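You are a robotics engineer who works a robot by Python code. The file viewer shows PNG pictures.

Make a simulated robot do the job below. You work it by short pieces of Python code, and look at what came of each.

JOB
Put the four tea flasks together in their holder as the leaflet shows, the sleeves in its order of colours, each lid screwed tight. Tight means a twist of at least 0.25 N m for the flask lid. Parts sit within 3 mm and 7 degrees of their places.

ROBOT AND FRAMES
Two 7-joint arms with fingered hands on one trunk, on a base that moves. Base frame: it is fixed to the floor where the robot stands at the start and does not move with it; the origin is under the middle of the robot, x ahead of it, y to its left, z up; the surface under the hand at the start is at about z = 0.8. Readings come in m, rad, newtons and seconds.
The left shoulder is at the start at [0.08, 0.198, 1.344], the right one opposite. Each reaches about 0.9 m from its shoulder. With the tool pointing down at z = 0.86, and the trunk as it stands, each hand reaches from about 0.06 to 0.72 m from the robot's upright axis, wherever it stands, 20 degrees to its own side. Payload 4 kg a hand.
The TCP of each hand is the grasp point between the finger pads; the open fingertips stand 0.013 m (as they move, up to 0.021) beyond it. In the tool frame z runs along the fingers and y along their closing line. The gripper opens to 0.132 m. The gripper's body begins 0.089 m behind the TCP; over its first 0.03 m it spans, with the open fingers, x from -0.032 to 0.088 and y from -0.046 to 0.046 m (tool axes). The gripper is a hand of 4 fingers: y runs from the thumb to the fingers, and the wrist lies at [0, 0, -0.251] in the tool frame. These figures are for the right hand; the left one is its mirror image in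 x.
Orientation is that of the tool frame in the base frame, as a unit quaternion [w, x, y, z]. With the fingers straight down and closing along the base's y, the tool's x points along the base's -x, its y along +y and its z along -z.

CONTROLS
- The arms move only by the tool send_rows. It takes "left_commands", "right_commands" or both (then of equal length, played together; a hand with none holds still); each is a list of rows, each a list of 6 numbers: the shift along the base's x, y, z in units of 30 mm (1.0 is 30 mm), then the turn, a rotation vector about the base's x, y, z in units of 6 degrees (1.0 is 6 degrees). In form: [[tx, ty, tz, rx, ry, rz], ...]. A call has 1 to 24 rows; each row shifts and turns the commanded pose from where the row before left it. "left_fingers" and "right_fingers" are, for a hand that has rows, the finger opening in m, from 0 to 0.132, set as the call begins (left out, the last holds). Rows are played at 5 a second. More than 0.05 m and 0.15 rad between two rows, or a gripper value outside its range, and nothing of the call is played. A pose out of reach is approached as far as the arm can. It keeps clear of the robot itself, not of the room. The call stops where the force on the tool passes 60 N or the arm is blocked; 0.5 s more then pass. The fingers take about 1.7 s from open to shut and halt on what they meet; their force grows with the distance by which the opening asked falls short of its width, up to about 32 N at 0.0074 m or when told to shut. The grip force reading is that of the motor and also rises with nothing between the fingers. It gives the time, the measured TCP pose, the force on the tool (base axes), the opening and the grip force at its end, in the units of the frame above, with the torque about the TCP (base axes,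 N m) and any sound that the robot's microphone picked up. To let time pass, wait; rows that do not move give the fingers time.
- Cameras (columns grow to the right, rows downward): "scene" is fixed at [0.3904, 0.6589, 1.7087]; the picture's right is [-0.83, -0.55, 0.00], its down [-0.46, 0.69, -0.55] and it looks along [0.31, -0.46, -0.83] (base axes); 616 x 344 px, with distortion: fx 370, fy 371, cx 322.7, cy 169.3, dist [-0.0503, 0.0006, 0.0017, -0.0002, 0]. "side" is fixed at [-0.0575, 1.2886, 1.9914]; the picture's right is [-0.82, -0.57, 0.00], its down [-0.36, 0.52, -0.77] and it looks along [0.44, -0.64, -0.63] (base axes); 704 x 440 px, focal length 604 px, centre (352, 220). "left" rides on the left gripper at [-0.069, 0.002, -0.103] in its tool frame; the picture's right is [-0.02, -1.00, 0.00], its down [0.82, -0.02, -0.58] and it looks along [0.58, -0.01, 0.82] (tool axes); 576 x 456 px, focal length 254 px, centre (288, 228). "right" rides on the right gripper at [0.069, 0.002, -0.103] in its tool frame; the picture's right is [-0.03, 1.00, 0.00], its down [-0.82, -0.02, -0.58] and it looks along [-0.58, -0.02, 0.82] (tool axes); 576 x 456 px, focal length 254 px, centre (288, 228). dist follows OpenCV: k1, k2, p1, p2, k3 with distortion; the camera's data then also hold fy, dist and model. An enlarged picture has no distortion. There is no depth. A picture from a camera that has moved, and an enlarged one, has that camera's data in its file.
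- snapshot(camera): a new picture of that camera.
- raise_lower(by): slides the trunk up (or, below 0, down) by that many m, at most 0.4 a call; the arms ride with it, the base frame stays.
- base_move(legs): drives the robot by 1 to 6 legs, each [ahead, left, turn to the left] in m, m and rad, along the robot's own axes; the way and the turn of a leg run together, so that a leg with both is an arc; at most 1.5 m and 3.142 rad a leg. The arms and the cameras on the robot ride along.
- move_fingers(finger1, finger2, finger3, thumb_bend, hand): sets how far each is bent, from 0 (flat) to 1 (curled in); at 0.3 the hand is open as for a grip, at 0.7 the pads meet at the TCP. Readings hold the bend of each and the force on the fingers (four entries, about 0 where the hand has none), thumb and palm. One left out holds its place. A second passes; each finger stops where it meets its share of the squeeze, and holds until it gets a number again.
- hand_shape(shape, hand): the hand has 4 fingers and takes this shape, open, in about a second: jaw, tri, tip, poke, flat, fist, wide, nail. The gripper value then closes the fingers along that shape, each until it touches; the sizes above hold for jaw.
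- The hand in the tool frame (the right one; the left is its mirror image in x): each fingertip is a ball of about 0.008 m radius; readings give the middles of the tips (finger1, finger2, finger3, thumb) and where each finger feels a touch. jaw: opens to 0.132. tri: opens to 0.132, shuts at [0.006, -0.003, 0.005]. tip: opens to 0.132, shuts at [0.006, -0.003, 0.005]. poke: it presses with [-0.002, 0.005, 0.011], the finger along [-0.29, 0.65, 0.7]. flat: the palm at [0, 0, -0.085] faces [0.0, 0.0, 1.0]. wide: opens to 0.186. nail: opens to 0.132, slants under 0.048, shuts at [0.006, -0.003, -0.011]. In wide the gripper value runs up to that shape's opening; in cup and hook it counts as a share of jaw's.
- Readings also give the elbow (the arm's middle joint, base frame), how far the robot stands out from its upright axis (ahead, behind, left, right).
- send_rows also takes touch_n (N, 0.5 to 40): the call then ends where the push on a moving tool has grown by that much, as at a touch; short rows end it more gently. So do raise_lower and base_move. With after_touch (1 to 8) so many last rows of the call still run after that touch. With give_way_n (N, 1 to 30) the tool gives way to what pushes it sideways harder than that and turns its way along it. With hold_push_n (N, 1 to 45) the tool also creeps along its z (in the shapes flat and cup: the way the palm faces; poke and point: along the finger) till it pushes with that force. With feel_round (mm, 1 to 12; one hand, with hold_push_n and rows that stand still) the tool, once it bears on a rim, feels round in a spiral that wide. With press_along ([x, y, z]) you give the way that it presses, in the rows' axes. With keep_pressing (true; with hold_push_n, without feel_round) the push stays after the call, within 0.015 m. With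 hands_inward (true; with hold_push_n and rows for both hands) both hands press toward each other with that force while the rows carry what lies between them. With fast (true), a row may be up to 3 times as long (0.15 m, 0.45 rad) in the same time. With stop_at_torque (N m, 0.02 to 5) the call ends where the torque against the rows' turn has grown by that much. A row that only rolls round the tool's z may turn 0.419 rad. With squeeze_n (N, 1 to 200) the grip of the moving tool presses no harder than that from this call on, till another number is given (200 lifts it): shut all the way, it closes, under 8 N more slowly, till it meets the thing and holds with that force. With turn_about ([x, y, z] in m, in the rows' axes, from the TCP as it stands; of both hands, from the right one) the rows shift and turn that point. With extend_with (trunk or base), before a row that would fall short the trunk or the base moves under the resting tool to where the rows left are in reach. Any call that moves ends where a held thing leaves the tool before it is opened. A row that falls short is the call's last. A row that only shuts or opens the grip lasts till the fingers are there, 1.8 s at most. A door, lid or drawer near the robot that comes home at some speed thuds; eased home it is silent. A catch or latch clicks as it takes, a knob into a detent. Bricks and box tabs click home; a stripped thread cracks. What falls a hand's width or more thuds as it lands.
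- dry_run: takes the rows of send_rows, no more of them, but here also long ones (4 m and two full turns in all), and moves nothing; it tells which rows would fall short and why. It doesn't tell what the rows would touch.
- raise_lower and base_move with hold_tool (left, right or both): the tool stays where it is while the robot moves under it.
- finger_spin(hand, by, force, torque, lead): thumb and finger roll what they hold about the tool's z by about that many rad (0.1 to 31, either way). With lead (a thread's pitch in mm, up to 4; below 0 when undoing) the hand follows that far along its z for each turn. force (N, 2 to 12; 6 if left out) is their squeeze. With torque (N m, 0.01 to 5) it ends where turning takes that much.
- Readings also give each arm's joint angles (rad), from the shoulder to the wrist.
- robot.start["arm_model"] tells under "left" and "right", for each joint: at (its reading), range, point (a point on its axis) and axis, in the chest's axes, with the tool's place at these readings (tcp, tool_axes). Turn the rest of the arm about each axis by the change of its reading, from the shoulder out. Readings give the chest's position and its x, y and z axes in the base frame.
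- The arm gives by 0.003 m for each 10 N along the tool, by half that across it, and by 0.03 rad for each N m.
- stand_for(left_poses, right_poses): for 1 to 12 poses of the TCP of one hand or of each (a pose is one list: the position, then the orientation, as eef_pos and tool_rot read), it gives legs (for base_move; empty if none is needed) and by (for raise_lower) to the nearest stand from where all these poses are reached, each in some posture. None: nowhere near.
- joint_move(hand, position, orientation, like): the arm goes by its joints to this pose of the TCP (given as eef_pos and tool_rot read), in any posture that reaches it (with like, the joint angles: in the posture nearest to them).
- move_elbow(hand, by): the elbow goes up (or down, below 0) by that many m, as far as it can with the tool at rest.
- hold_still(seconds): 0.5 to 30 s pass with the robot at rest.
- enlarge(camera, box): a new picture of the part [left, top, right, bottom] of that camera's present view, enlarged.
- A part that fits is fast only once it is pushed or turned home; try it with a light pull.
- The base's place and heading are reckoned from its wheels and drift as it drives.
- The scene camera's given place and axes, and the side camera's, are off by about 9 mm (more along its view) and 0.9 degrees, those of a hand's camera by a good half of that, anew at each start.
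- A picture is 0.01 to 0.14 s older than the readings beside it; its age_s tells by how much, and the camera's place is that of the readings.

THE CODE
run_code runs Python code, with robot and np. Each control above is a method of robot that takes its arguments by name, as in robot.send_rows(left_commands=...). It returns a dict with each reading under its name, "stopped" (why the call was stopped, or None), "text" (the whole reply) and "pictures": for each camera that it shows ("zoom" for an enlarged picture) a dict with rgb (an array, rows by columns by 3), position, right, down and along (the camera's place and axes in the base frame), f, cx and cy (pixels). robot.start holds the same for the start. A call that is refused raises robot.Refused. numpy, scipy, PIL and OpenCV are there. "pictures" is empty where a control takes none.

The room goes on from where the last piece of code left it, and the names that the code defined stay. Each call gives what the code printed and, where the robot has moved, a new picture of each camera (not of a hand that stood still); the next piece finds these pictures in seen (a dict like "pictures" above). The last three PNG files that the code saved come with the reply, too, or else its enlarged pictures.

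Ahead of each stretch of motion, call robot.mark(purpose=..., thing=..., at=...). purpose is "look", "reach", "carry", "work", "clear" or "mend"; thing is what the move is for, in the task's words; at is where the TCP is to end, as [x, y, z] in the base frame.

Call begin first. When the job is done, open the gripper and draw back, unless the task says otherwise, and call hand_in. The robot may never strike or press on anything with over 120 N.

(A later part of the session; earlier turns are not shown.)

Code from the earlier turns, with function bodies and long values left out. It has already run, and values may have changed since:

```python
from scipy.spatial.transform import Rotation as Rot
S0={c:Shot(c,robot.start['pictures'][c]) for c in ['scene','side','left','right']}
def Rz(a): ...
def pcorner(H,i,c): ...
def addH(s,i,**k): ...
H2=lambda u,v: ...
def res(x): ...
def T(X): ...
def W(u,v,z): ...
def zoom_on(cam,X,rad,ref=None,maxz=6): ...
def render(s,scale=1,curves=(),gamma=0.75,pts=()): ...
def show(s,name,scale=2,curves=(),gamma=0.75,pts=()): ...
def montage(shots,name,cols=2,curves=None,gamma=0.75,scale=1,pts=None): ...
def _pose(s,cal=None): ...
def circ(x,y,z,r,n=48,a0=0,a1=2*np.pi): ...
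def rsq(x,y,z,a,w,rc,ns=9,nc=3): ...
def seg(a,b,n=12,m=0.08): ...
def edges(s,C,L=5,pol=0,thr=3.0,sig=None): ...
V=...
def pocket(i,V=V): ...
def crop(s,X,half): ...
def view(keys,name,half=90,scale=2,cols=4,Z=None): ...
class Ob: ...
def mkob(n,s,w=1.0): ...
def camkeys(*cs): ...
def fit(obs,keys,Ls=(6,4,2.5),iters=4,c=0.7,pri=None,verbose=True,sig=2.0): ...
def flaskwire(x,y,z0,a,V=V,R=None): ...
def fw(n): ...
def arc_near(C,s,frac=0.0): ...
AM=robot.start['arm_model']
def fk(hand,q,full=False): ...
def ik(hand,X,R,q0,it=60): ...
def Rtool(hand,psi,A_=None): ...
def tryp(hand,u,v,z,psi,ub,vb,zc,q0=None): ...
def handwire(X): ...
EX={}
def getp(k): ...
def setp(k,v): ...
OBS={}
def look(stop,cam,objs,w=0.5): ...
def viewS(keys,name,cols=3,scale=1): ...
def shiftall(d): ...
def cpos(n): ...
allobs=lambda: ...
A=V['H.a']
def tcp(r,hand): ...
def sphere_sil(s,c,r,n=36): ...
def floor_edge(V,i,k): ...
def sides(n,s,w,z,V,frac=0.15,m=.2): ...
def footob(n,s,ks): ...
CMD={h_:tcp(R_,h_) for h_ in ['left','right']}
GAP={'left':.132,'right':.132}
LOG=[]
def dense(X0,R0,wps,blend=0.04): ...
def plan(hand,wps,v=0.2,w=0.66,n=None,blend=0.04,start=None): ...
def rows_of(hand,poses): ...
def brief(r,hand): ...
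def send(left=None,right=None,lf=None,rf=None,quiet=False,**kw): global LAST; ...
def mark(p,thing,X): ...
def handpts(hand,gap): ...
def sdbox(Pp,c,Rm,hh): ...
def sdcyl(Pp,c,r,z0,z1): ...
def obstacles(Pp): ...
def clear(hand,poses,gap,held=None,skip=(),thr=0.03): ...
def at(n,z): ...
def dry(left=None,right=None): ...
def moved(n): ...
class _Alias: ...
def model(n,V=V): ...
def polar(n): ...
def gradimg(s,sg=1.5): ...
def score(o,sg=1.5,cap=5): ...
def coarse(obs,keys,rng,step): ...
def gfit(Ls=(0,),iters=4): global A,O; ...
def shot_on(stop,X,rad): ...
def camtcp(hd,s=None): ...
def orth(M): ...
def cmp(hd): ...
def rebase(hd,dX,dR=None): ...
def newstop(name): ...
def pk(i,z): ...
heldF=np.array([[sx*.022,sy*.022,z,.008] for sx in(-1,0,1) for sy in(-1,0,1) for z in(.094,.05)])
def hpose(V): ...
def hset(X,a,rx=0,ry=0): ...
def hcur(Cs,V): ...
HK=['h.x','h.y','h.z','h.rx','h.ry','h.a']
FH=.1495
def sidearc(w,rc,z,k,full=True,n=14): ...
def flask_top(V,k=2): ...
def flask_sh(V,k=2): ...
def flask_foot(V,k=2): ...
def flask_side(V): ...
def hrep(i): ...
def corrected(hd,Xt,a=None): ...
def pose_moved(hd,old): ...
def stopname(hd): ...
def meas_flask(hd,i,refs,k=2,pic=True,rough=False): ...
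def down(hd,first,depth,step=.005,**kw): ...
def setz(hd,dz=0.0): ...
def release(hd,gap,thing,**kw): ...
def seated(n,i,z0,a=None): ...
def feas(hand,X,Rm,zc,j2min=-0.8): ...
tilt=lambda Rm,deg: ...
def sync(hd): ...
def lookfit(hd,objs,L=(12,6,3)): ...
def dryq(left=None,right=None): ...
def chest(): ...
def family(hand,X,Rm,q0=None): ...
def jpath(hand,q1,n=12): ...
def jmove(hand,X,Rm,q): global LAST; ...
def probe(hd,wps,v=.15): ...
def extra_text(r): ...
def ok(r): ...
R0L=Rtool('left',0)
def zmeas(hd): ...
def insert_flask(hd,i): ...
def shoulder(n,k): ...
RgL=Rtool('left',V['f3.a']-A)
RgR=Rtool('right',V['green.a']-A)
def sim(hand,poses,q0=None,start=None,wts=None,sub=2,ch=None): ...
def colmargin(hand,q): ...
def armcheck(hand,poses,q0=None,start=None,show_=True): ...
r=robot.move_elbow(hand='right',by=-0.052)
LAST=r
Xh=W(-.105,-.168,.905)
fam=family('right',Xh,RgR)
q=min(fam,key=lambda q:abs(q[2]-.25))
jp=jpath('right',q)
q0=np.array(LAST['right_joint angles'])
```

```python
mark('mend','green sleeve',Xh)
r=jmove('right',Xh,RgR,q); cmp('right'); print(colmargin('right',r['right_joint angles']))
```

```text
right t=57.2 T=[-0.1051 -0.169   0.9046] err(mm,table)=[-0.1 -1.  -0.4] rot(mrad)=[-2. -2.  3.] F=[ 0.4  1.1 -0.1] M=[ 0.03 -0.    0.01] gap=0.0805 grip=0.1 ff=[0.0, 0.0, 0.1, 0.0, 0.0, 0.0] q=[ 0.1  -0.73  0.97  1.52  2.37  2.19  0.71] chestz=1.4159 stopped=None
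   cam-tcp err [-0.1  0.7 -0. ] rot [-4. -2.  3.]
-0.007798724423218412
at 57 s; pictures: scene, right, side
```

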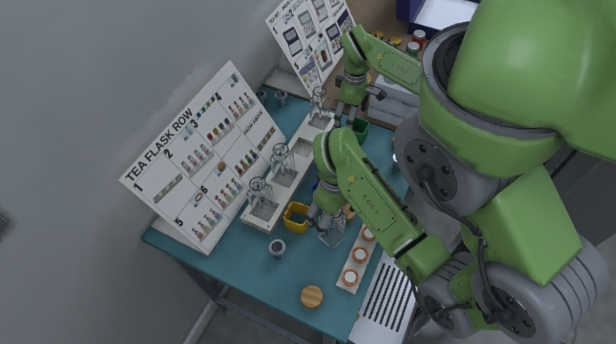

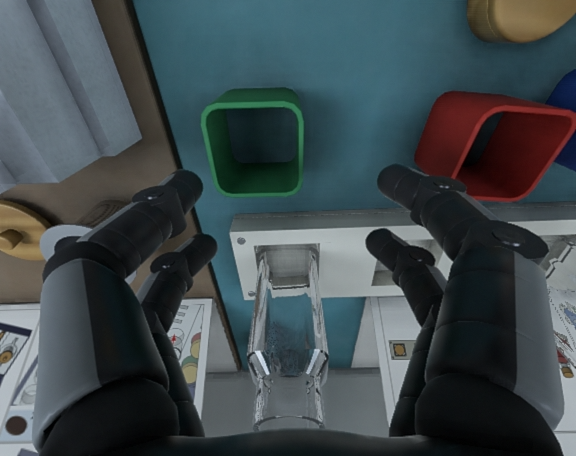

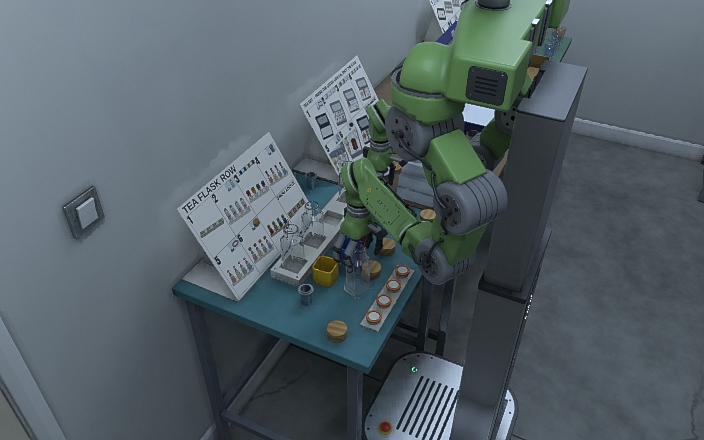

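```python
def armspheres(hand,q,pose,gap,held=None):
    c,CA=chest(); p=fk(hand,q,True)[2]@CA.T+c; S=[]
    for a_,b_,ra_,rb_ in [(p[1],p[2],.085,.08),(p[2],p[3],.08,.07),(p[3],p[4],.07,.055),(p[4],p[5],.055,.052)]:
        for t in np.linspace(0,1,6): S.append(np.r_[a_+t*(b_-a_),ra_+t*(rb_-ra_)])
    hp=handpts(hand,gap)
    if held is not None: hp=np.r_[hp,held]
    return np.r_[np.array(S),np.c_[pose[0]+hp[:,:3]@pose[1].T,hp[:,3]]]
def check(hand,poses,gap,held=None,skip=(),other=None,dry=True,thr=.02):
    c_=clear(hand,poses,gap,held,skip,thr); m,e,S=armcheck(hand,poses)
    oh='left' if hand=='right' else 'right'
    if other: m2,e2,S2=armcheck(oh,other); m=min(m,m2); e=max(e,e2)
    dm=(9,0)
    for i,((q,_),p) in enumerate(zip(S,poses)):
        B=armspheres(oh,S2[min(i,len(S2)-1)][0],other[min(i,len(other)-1)],max(GAP[oh],.06)) if other else armspheres(oh,LAST[oh+'_joint angles'],CMD[oh],max(GAP[oh],.06))
        A_=armspheres(hand,q,p,gap,held); d=(np.linalg.norm(A_[:,None,:3]-B[None,:,:3],axis=2)-A_[:,None,3]-B[None,:,3]).min()
        if d<dm[0]: dm=(d,i+1)
    print('   arm-arm %.3f (row %d)'%dm)
    good=True
    if dry: good=ok(dryq(**{hand:poses,**({oh:other} if other else {})}))
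    return good and m>-.009 and e<.002 and dm[0]>.008
PL=plan('left',[(at('f3',.899),RgL)],n=2)
mark('reach','tea flask',at('f3',.899))
r=send(left=PL); cmp('left')
if np.linalg.norm(np.array(r['left_eef_pos'])-CMD['left'][0])<.003:
    r=send(left=[CMD['left']],lf=0.0,squeeze_n=20)
t3=T(at('f3',0))
wps=[(W(t3[0]+.003,t3[1]-.003,.985),RgL,.015),(W(-.062,-.02,.99),R0L,.04),(pk(3,.98),R0L,.015),(pk(3,.934),R0L)]
PL=plan('left',wps,v=.18); print(check('left',PL,.05,heldF,skip=['f3','table']))
```

```text
left t=58.8 T=[-0.1927  0.1542  0.8997] err(mm,table)=[-0.5 -1.3  0.7] rot(mrad)=[ 3.  3. -2.] F=[ 0.6 -0.1  0.5] M=[ 0.01 -0.02 -0.01] gap=0.0794 grip=0.1 ff=[0.1, 0.0, 0.0, 0.0, 0.0, 0.1] q=[-0.52 -0.94  0.95  1.7   0.72 -2.11 -0.68] chestz=1.4135 stopped=None
   cam-tcp err [-0.  -1.   0.7] rot [2. 3. 0.]
left t=60.5 T=[-0.1921  0.1533  0.8993] err(mm,table)=[ 0.1 -2.2  0.3] rot(mrad)=[ 5.  3. -2.] F=[-0.3 -1.1  0.6] M=[-0.01 -0.01 -0.01] gap=0.0471 grip=20.2 ff=[11.3, 11.7, 11.8, 0.1, 11.5, 0.0] q=[-0.52 -0.94  0.94  1.7   0.72 -2.11 -0.69] chestz=1.4135 stopped=None
   >> left_touch: [[-0.0153, 0.0259, 0.0056], [0.0186, 0.0257, 0.0048], [0.0164, -0.0262, 0.0048], [-0.0168, -0.0255, 0.0046]]
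clear left 13 rows {'lB': (0.0173, 1), 'f2': (0.0192, 9), 'holder': (0.0057, 13)}
arm left: column 0.077 (row 10, end 0.106) ikerr 0.1 limit j2 0.08 elbow z 1.15 q [-0.69  0.12  0.86  0.7   0.71 -2.09 -0.17]
   arm-arm 0.038 (row 10)
dry: every row is in reach
True
at 61 s; pictures: scene, left, side
```

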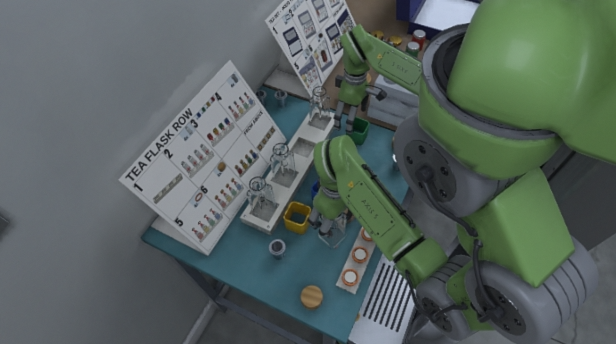

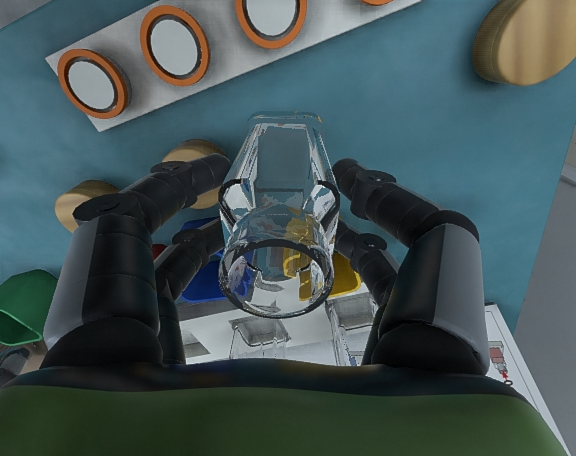

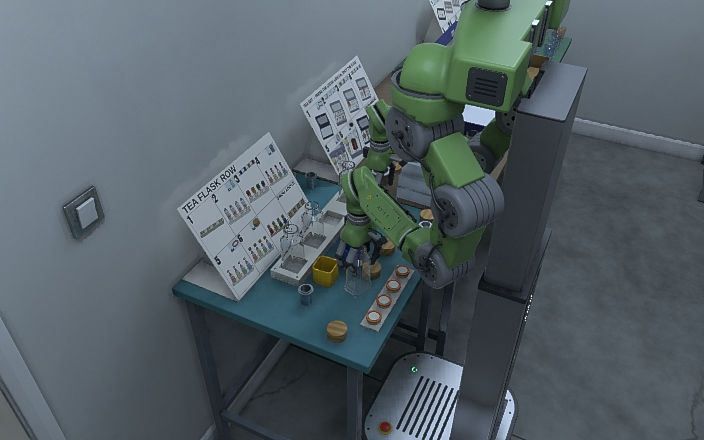

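```python
mark('carry','tea flask',pk(3,.907))
r=send(left=PL); cmp('left')
hset(CMD['left'][0]+[0,0,-.1025],A)
meas_flask('left',3,[],rough=True)
```

```text
left t=63.5 T=[-0.     -0.0583  0.9341] err(mm,table)=[-0.  -1.1  0.1] rot(mrad)=[ 4.  2. -3.] F=[-0.2  0.  -3. ] M=[ 0.01 -0.   -0.02] gap=0.0461 grip=20.2 ff=[17.4, 17.5, 18.1, 0.0, 17.4, 0.0] q=[-0.7   0.12  0.87  0.68  0.7  -2.07 -0.17] chestz=1.4171 stopped=None
   >> left_touch: [[-0.017, 0.0268, 0.005], [0.0188, 0.0264, 0.0051], [0.0175, -0.026, 0.0051], [-0.0173, -0.0245, 0.0041]]
   cam-tcp err [ 0.6 -2.  -0.5] rot [ 4.  3. -2.]
res [np.float64(0.11), np.float64(0.12), np.float64(0.35), np.float64(0.56)] extra [ 0.1 -0.2  0.  -0.2 -0.1 -0. ]
foot vs pocket mm [ 0.91 -2.38  3.95] tilt/yaw mrad [ 3.8 -1.  25.7]
at 64 s; pictures: scene, left, side, a.png
```

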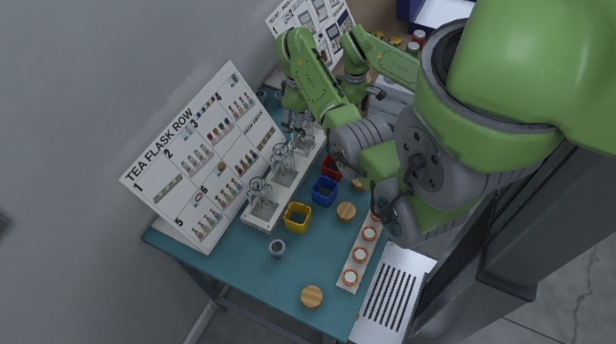

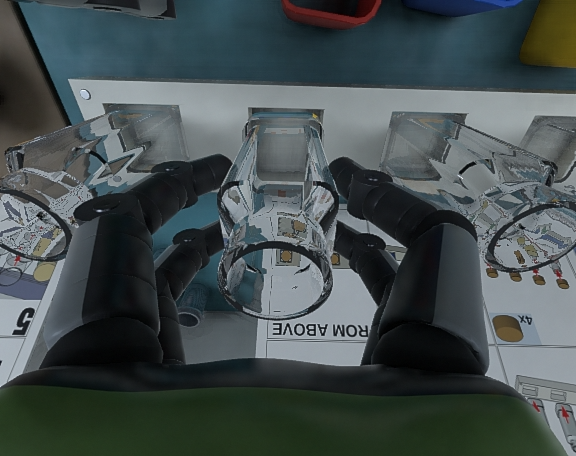

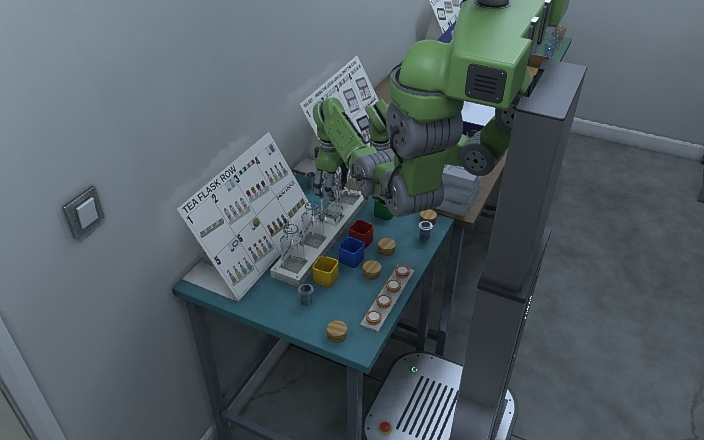

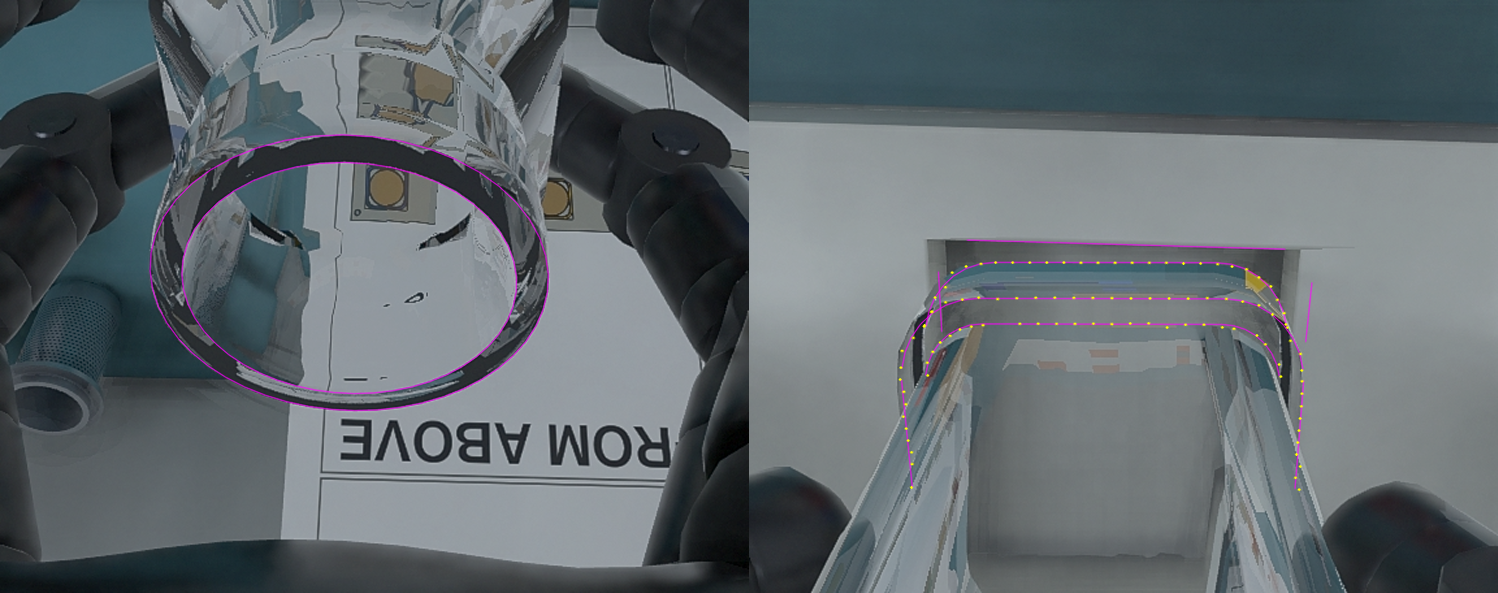

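```python
def nearpocket(i,V=V,L=.006):
    c=pocket(i,V); c[2]=V['H.z']; w=V['H.w']/2; Rm=Rz(V['H.a'])
    return [seg([-w,w,0],[-w,-w,0])@Rm.T+c]+[seg([-w+.0008,sg*w,0],[-w+L,sg*w,0],n=7,m=0)@Rm.T+c for sg in(-1,1)]
def meas_flask(hd,i,refs,k=2,pic=True,rough=False):
    st_=stopname(hd); look(st_,hd,[]); X,Rm=hpose(V); dn=Rm@Rz(k*np.pi/2)[:,0]
    sT=shot_on(st_,X+Rm@[0,0,FH],.03); sF=shot_on(st_,X+.025*dn+[0,0,.007],.045); sS=shot_on(st_,X+Rm@[0,0,.117]+.02*dn,.035)
    oP=Ob(sF,lambda V:nearpocket(i,V,.005)); ro=[oP]
    for j in refs:
        s=shot_on(st_,pk(j,V['H.z'])+Rz(A)@[-.025,0,0],.045); ro.append(Ob(s,lambda V,j=j:nearpocket(j,V,.005)))
    coarse(ro,[f'@{st_}.0',f'@{st_}.1'],.003,.0002)
    fit(ro,camkeys(st_),Ls=(4,3),verbose=False)
    oT=Ob(sT,flask_top,w=.5); oS=Ob(sS,lambda V:flask_sh(V,k),w=.3); oF=Ob(sF,lambda V:flask_foot(V,k))
    coarse([oT],['h.x','h.y','h.z'],.003 if rough else .0016,.0004)
    fit([oT],['h.x','h.y','h.z'],Ls=(5,3),verbose=False)
    top=hpose(V)[0]+hpose(V)[1]@[0,0,FH]; best=(-1,None); rx0,ry0=V['h.rx'],V['h.ry']
    g_=np.arange(-.03,.0301,.002) if rough else np.arange(-.012,.0121,.002)
    for a_ in g_:
        for b_ in g_:
            V['h.rx'],V['h.ry']=rx0+a_,ry0+b_; V['h.x'],V['h.y'],V['h.z']=top-hpose(V)[1]@[0,0,FH]
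            sc_=score(oF)
            if sc_>best[0]: best=(sc_,[V[q] for q in HK])
    for q,v in zip(HK,best[1]): V[q]=v
    fit([oT,oS,oF],HK,Ls=(6,4,3),verbose=False)
    print('res',[np.median(np.abs(o.res())).round(2) for o in ro+[oT,oS,oF]],'extra',np.round(EX[st_]*1000,1)); hrep(i)
    if pic: montage([sF]+[o.s for o in ro[1:]],'a.png',3,[flask_foot(V,k)+oP.fn(V)]+[o.fn(V) for o in ro[1:]])
    return st_
meas_flask('left',3,[2,4],rough=True)
```

```text
res [np.float64(0.23), np.float64(0.14), np.float64(0.13), np.float64(0.12), np.float64(0.48), np.float64(0.66)] extra [ 0.1 -0.3  0.  -0.2 -0.1 -0. ]
foot vs pocket mm [ 0.92 -2.5   3.96] tilt/yaw mrad [ 3.4 -1.2 25.8]
at 64 s; pictures: a.png
```

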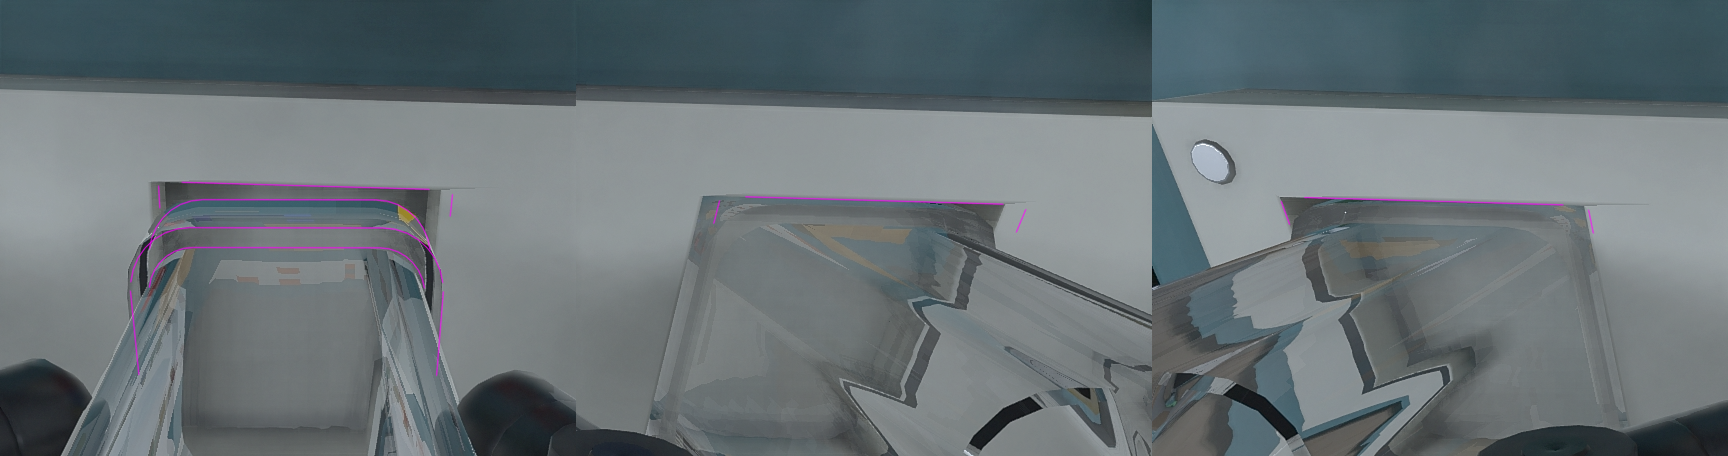

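```python
st_=[k for k in EX][-1]; ro=[]
for j in (2,3,4):
    s=shot_on(st_,pk(j,V['H.z'])+Rz(A)@[-.025,0,0],.045); ro.append(Ob(s,lambda V,j=j:nearpocket(j,V,.005)))
def coarse_ex(ro,st_,rng=.004,step=.0003,rz=.004):
    """search the camera's place: sideways, and along its ray to the first reference"""
    p,_=ro[0].s.pose(); d=ro[0].fn(V)[0].mean(0)-p; d/=np.linalg.norm(d); e0=EX[st_][:3].copy(); ev=Rz(A)[:,1]; best=(-1,None)
    for a_ in np.arange(-rng,rng+1e-9,step):
        for b_ in np.arange(-rz,rz+1e-9,.0005):
            EX[st_][:3]=e0+a_*ev+b_*d; sc_=sum(score(o) for o in ro)
            if sc_>best[0]: best=(sc_,EX[st_][:3].copy())
    EX[st_][:3]=best[1]
LOOSE=lambda s_:{f'@{s_}.{i}':(0,.002 if i<3 else .0012) for i in range(6)}
coarse_ex([ro[1],ro[0],ro[2]],st_); fit(ro,camkeys(st_),Ls=(4,3),pri=LOOSE(st_)); print(Rz(-A)@EX[st_][:3])
montage([o.s for o in ro],'a.png',3,[o.fn(V) for o in ro])
s2_=stopname('right'); look(s2_,'right',['green','red']); s=shot_on(s2_,pk(4,V['H.z'])+Rz(A)@[-.025,0,0],.045); oo=[OBS[s2_,'green'],OBS[s2_,'red'],Ob(s,lambda V:nearpocket(4,V,.005))]
fit(oo,camkeys(s2_),Ls=(15,8,4,3),pri=LOOSE(s2_)); print(Rz(-A)@EX[s2_][:3]); montage([o.s for o in oo],'b.png',3,[o.fn(V) for o in oo])
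print(LAST['robot x, y, heading'],LAST['chest position'],LAST['chest axes'])
```

```text
n 78 med 0.23 @l20.0=-0.0008(0.3) @l20.1=0.0015(0.3) @l20.2=0.0034(0.2) @l20.3=0.0006(1.0) @l20.4=0.0001(1.2) @l20.5=0.0000(0.6)
[-0.0005  0.0016  0.0034]
n 205 med 0.18 @r21.0=-0.0013(0.2) @r21.1=0.0003(0.2) @r21.2=0.0010(0.2) @r21.3=-0.0002(1.0) @r21.4=0.0001(1.0) @r21.5=0.0001(0.7)
[-0.0012  0.0004  0.001 ]
[0.3402, 0.1697, 0.153] [0.343, 0.1732, 1.4171] [[0.9886, 0.1505, -0.0014], [-0.1505, 0.9886, 0.0006], [0.0014, -0.0004, 1.0]]
at 64 s; pictures: a.png, b.png
```

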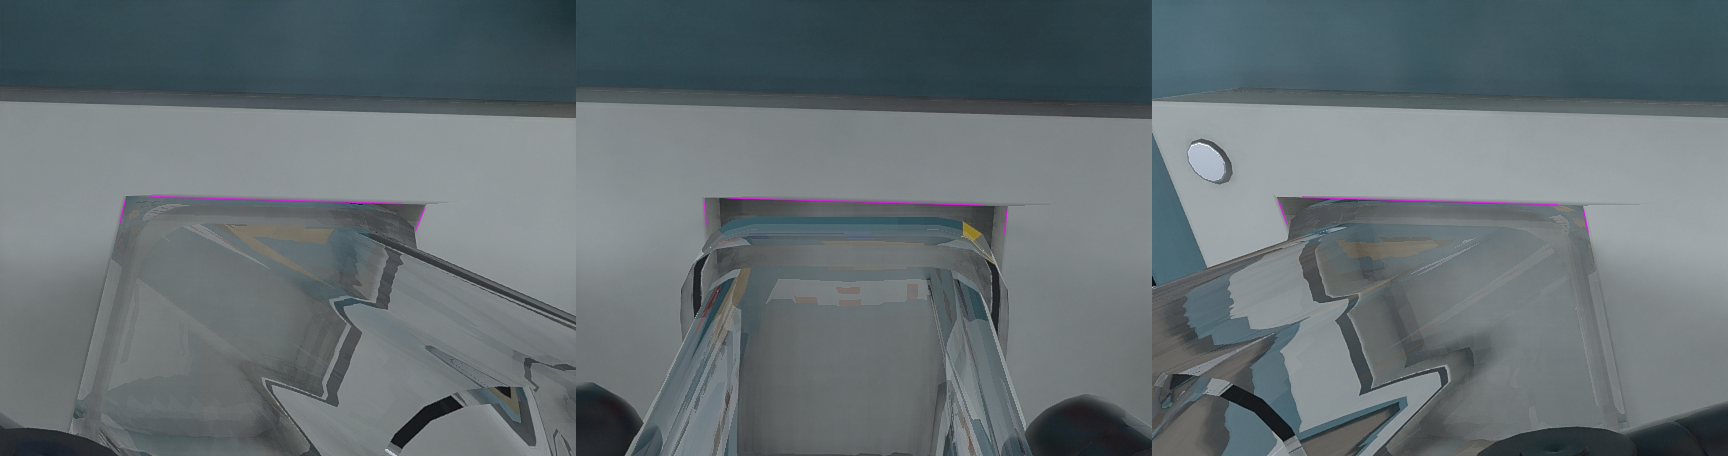

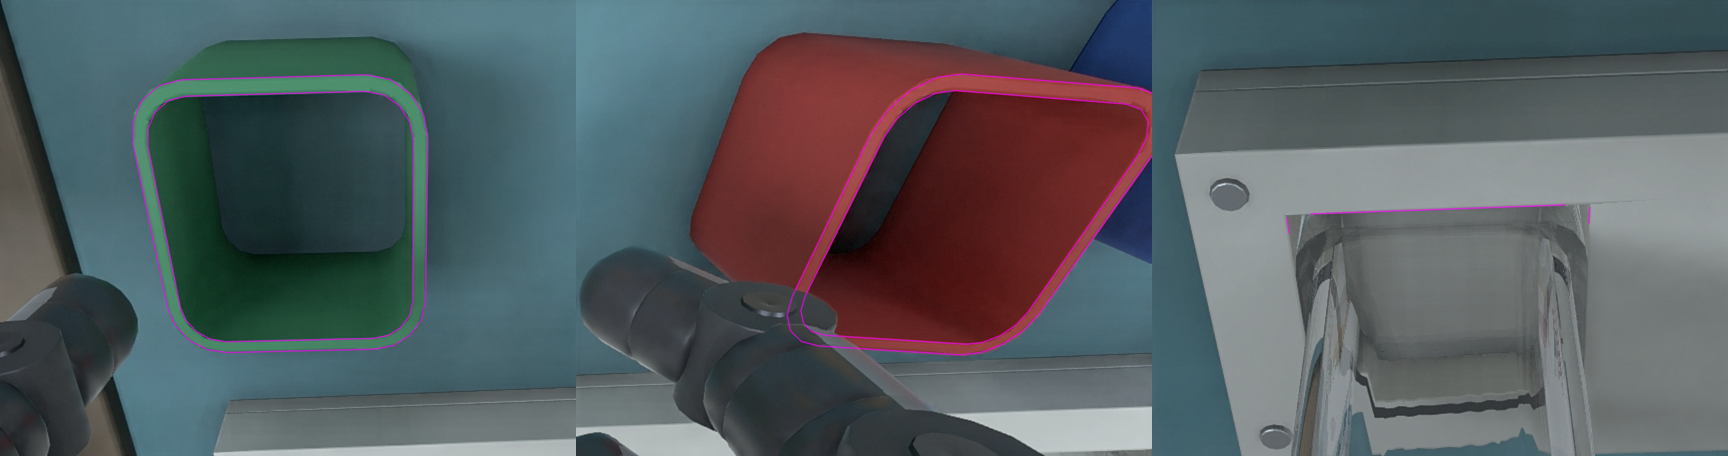

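```python
def pocketrefs(st_,js,L=.005):
    ro=[]
    for j in js:
        s=shot_on(st_,pk(j,V['H.z'])+Rz(A)@[-.025,0,0],.045); ro.append(Ob(s,lambda V,j=j:nearpocket(j,V,L)))
    return ro
X,Rm=hpose(V); d=EX[st_][:3]; hset(X+d+[0,0.0003,0],V['h.a'],V['h.rx'],V['h.ry']); X,Rm=hpose(V); dn=-Rm[:,0]
sT=shot_on(st_,X+Rm@[0,0,FH],.03); sF=shot_on(st_,X+.025*dn+[0,0,.007],.045); sS=shot_on(st_,X+Rm@[0,0,.117]+.02*dn,.035)
oT=Ob(sT,flask_top,w=.5); oS=Ob(sS,flask_sh,w=.3); oF=Ob(sF,flask_foot)
fit([oT,oS,oF],HK,Ls=(6,4,3)); hrep(3); print([np.median(np.abs(o.res())).round(2) for o in [oT,oS,oF]])
show(sF,'a.png',1.5,flask_foot(V)+nearpocket(3))
if np.linalg.norm((hpose(V)[0]-pocket(3))[:2])<.0015: r=insert_flask('left',3)
```

```text
n 223 med 0.3 h.x=0.8071(0.1) h.y=0.1268(0.1) h.z=0.8337(0.2) h.rx=0.0037(1.0) h.ry=-0.0012(1.3) h.a=0.1769(5.2)
foot vs pocket mm [ 0.3  -0.48  7.38] tilt/yaw mrad [ 3.7 -1.2 26. ]
[np.float64(0.13), np.float64(0.46), np.float64(0.58)]
left t=65.6 T=[ 0.0012 -0.0571  0.9074] err(mm,table)=[ 1.3 -0.7  6.8] rot(mrad)=[ 4.  1. -5.] F=[-1.  -0.8 -1. ] M=[0.06 0.04 0.  ] gap=0.0461 grip=19.9 ff=[17.6, 18.0, 18.5, 0.0, 17.5, 0.0] q=[-0.7   0.14  0.8   0.67  0.65 -1.98 -0.25] chestz=1.417 stopped=stopped in row 7 (left hand): the force on the tool changed by as much as was asked; the commanded pose now lies on the row's line, as far along as the tool got
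   >> left_touch: [[-0.0177, 0.0263, 0.0052], [0.0177, 0.0257, 0.0059], [0.0172, -0.0256, 0.0051], [-0.0173, -0.0244, 0.0039]] | stopped in row 7 (left hand): the force on the tool changed by as much as was asked; the commanded pose now lies on the row's line, as far along as the tool got
foot below holder top (mm) 18.6
at 66 s; pictures: scene, left, side, a.png
```

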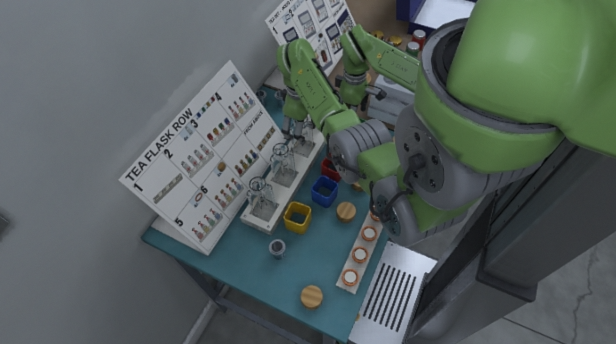

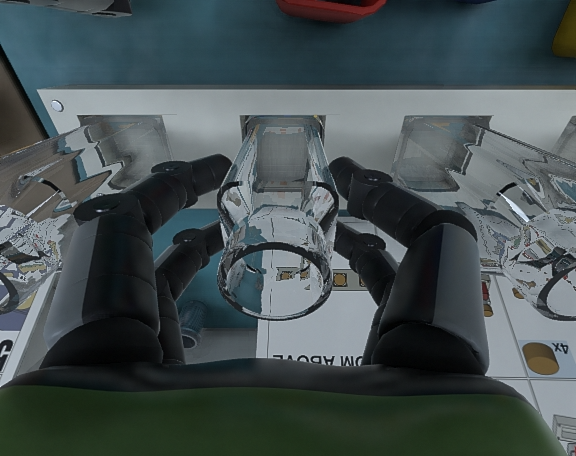

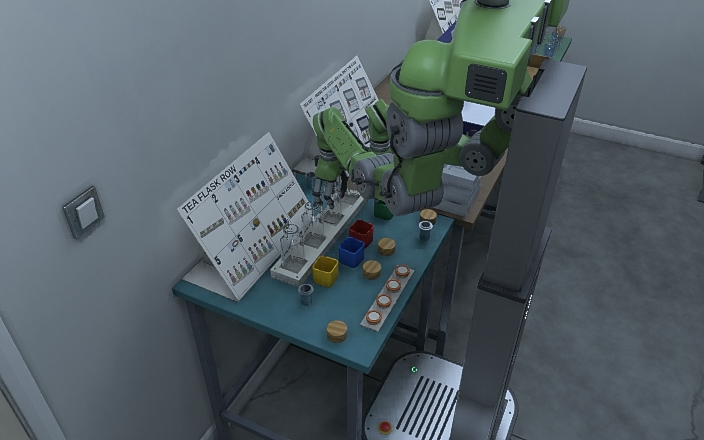

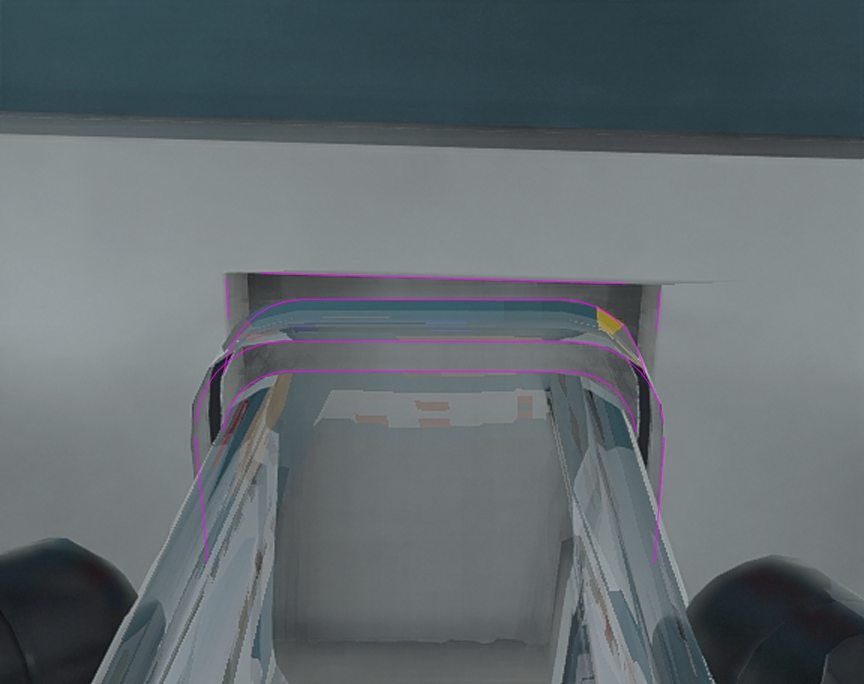

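```python
st_=stopname('left'); look(st_,'left',[]); ro=pocketrefs(st_,[3,2,4],.004)
coarse_ex(ro,st_); fit(ro,camkeys(st_),Ls=(4,3),pri=LOOSE(st_)); print(Rz(-A)@EX[st_][:3])
hset(pk(3,V['H.zf']),A)
sT=shot_on(st_,pk(3,V['H.zf']+FH),.03); oT=Ob(sT,flask_top,w=.5); coarse([oT],['h.x','h.y','h.z'],.004,.0005); fit([oT],['h.x','h.y','h.z'],Ls=(5,3)); hrep(3)
montage([o.s for o in ro],'a.png',3,[o.fn(V) for o in ro])
def rimfit(s,i,z=None):
    hset(pk(i,V['H.zf']),A); o=Ob(s,flask_top); coarse([o],['h.z'],.005,.0003); fit([o],['h.z'],Ls=(3,),verbose=False); return V['h.z']-V['H.zf'],flask_top(V)
ss=[];cc=[]
for cam in ['side','scene']:
    for i in (1,2,3,4):
        s=zoom_on(cam,pk(i,.954),.03,S0[cam]); dz,c_=rimfit(s,i); ss.append(crop(s,pk(i,.954),100)); cc.append(c_); print(cam,i,round(dz*1000,1))
montage(ss,'b.png',4,cc,scale=2)
```

```text
n 78 med 0.23 @l22.0=-0.0001(0.2) @l22.1=0.0021(0.2) @l22.2=-0.0007(0.1) @l22.3=0.0003(0.9) @l22.4=0.0000(1.2) @l22.5=0.0009(0.6)
[ 0.0002  0.0021 -0.0007]
n 98 med 0.15 h.x=0.8082(0.2) h.y=0.1281(0.1) h.z=0.8043(0.2)
foot vs pocket mm [  1.51   0.62 -21.99] tilt/yaw mrad [0. 0. 0.]
side 1 0.2
side 2 -0.3
side 3 -0.2
side 4 -2.0
scene 1 0.4
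scene 2 -0.7
scene 3 -3.1
scene 4 -5.1
at 66 s; pictures: a.png, b.png
```

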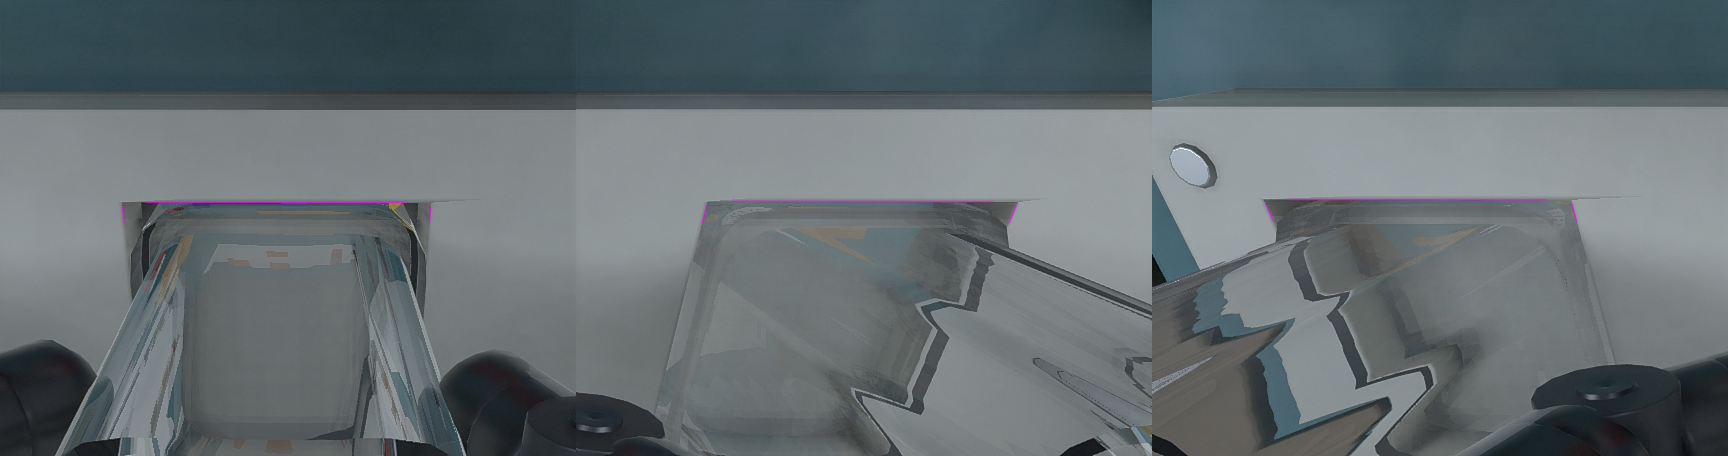

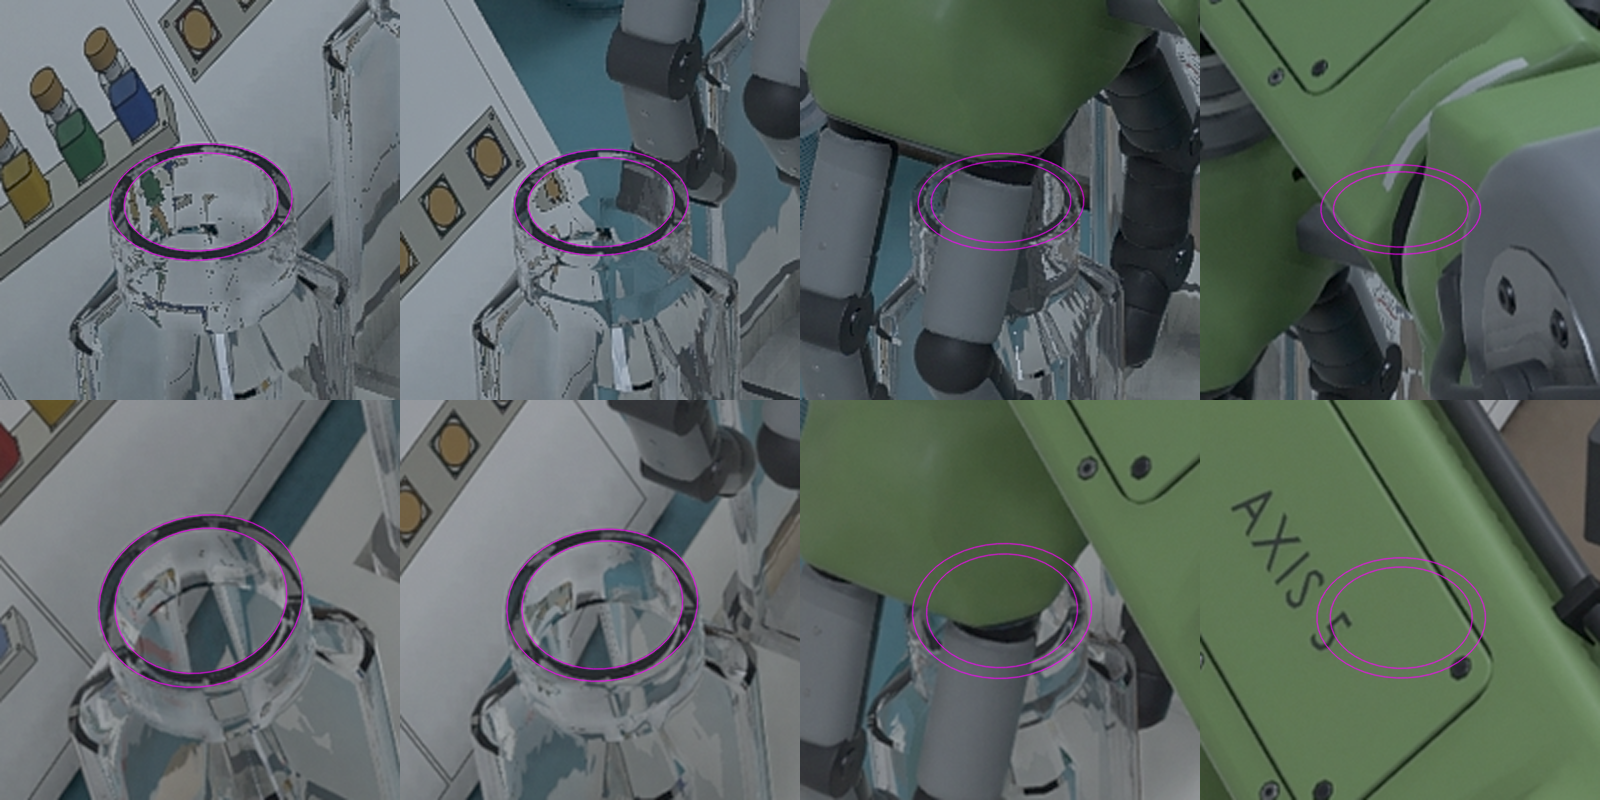

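```python
seated('f3',3,V['H.zf'])
RgL=Rtool('left',V['yellow.a']-A); X=CMD['left'][0]; Rn=CMD['left'][1]
def still(P_,n=1): return P_+[P_[-1]]*n
GAP['left']=.08
PL=still(plan('left',[(np.r_[X[:2],.995],Rn,.015),(W(-.09,.085,.985),RgL,.05),(at('yellow',.93),RgL,.02),(at('yellow',.895),RgL)],v=.2))
if check('left',PL,.08):
    release('left',.08,'tea flask')
    mark('reach','yellow sleeve',at('yellow',.848))
    r=send(left=PL); cmp('left')
```

```text
clear left 12 rows {'f3': (0.0099, 1), 'f2': (0.0156, 5)}
arm left: column 0.065 (row 11, end 0.065) ikerr 0.1 limit j3 0.30 elbow z 1.15 q [-0.34 -0.69  1.07  1.31  0.71 -2.09 -0.48]
   arm-arm 0.041 (row 1)
dry: every row is in reach
left t=70.4 T=[-0.0922  0.1558  0.894 ] err(mm,table)=[ 0.9 -0.5 -1. ] rot(mrad)=[0. 4. 3.] F=[-0.3  0.   0.9] M=[ 0.01  0.02 -0.04] gap=0.0788 grip=0.0 ff=[0.1, 0.0, 0.0, 0.0, 0.0, 0.0] q=[-0.34 -0.71  1.12  1.27  0.7  -2.08 -0.47] chestz=1.4153 stopped=None
   cam-tcp err [ 0.2  0.5 -0.5] rot [-0.  3.  1.]
at 70 s; pictures: scene, left, side
```

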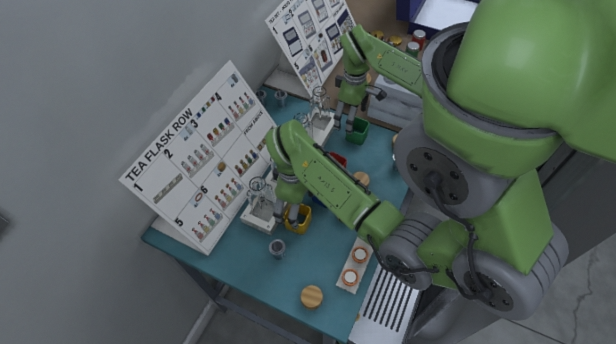

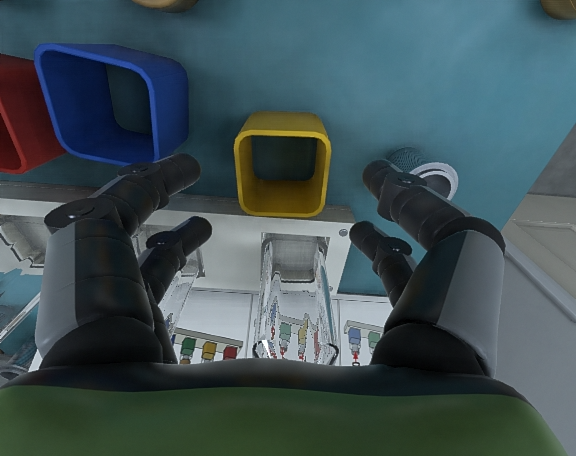

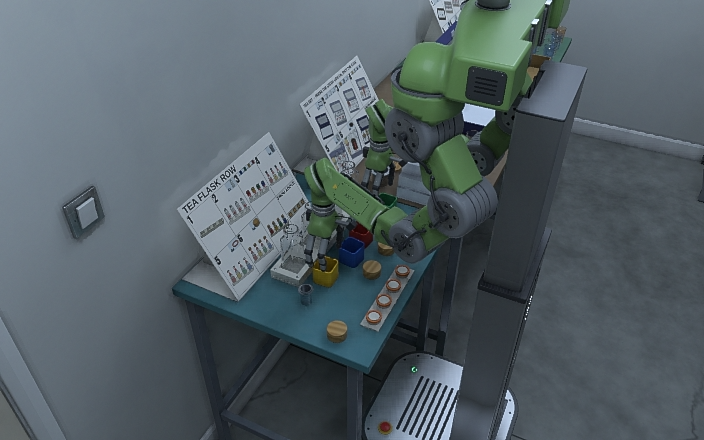

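```python
def lookfit(hd,objs,L=(14,8,4,3)):
    st_=stopname(hd); look(st_,hd,objs); ob=[OBS[st_,n] for n in objs if (st_,n) in OBS]
    fit(ob,camkeys(st_),Ls=L,verbose=False,pri=LOOSE(st_))
    print(st_,{o.name:(len(o.res()),float(np.median(np.abs(o.res())).round(2))) for o in ob if len(o.res())},'extra(table)',np.round(Rz(-A)@EX[st_][:3]*1000,1),np.round(EX[st_][3:]*1000,1)); return st_
def goodlook(st_,n,nmin=60): o=OBS[st_,n]; return len(o.res())>=nmin and np.median(np.abs(o.res()))<.45 and np.abs(EX[st_][:3]).max()<.0035
def grab(hd,Xg,Rg,squeeze,v=.1,off=(0,0,0)):
    P_=plan(hd,[(Xg+Rz(A)@np.array(off)/1000,Rg)],v=v); clear(hd,P_,GAP[hd],thr=.01)
    r=send(**{hd:P_})
    if not r['stopped'] and np.linalg.norm(np.array(r[hd+'_eef_pos'])-Xg)<.0035:
        r=send(**{hd:[CMD[hd]],hd[0]+'f':0.0},squeeze_n=squeeze); cmp(hd)
    else: print('NOT CLOSED')
    return r
st_=lookfit('left',['yellow','blue'])
if goodlook(st_,'yellow'): r=grab('left',at('yellow',.846),RgL,12,off=(-.5,0,.5))
```

```text
l23 {'yellow': (98, 0.12), 'blue': (91, 0.17)} extra(table) [0.4 0.3 0.5] [ 0.3 -0.1 -0.3]
clear left 4 rows {'yellow': (0.0084, 4)}
left t=71.5 T=[-0.0947  0.1563  0.8466] err(mm,table)=[-1.1  0.1  0.1] rot(mrad)=[0. 4. 3.] F=[ 0.6  0.1 -0.7] M=[0.   0.02 0.  ] gap=0.0788 grip=0.1 ff=[0.0, 0.1, 0.0, 0.1, 0.0, 0.1] q=[-0.34 -0.63  0.99  1.19  0.6  -1.89 -0.57] chestz=1.4186 stopped=None
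left t=73.0 T=[-0.0949  0.1565  0.8468] err(mm,table)=[-1.3  0.2  0.3] rot(mrad)=[-2.  4.  3.] F=[-0.5 -0.8  0. ] M=[-0.01 -0.04 -0.01] gap=0.0547 grip=11.9 ff=[7.6, 8.0, 7.9, 0.0, 7.9, 0.1] q=[-0.34 -0.64  0.99  1.2   0.6  -1.89 -0.57] chestz=1.4186 stopped=None
   >> left_touch: [[-0.0167, 0.0296, 0.0047], [0.0185, 0.0297, 0.0047], [0.0181, -0.0301, 0.0049], [-0.0173, -0.0296, 0.005]]
   cam-tcp err [0.4 0.  0.2] rot [-0. -0. -2.]
at 73 s; pictures: scene, left, side, 411_zoom.png, 412_zoom.png
```

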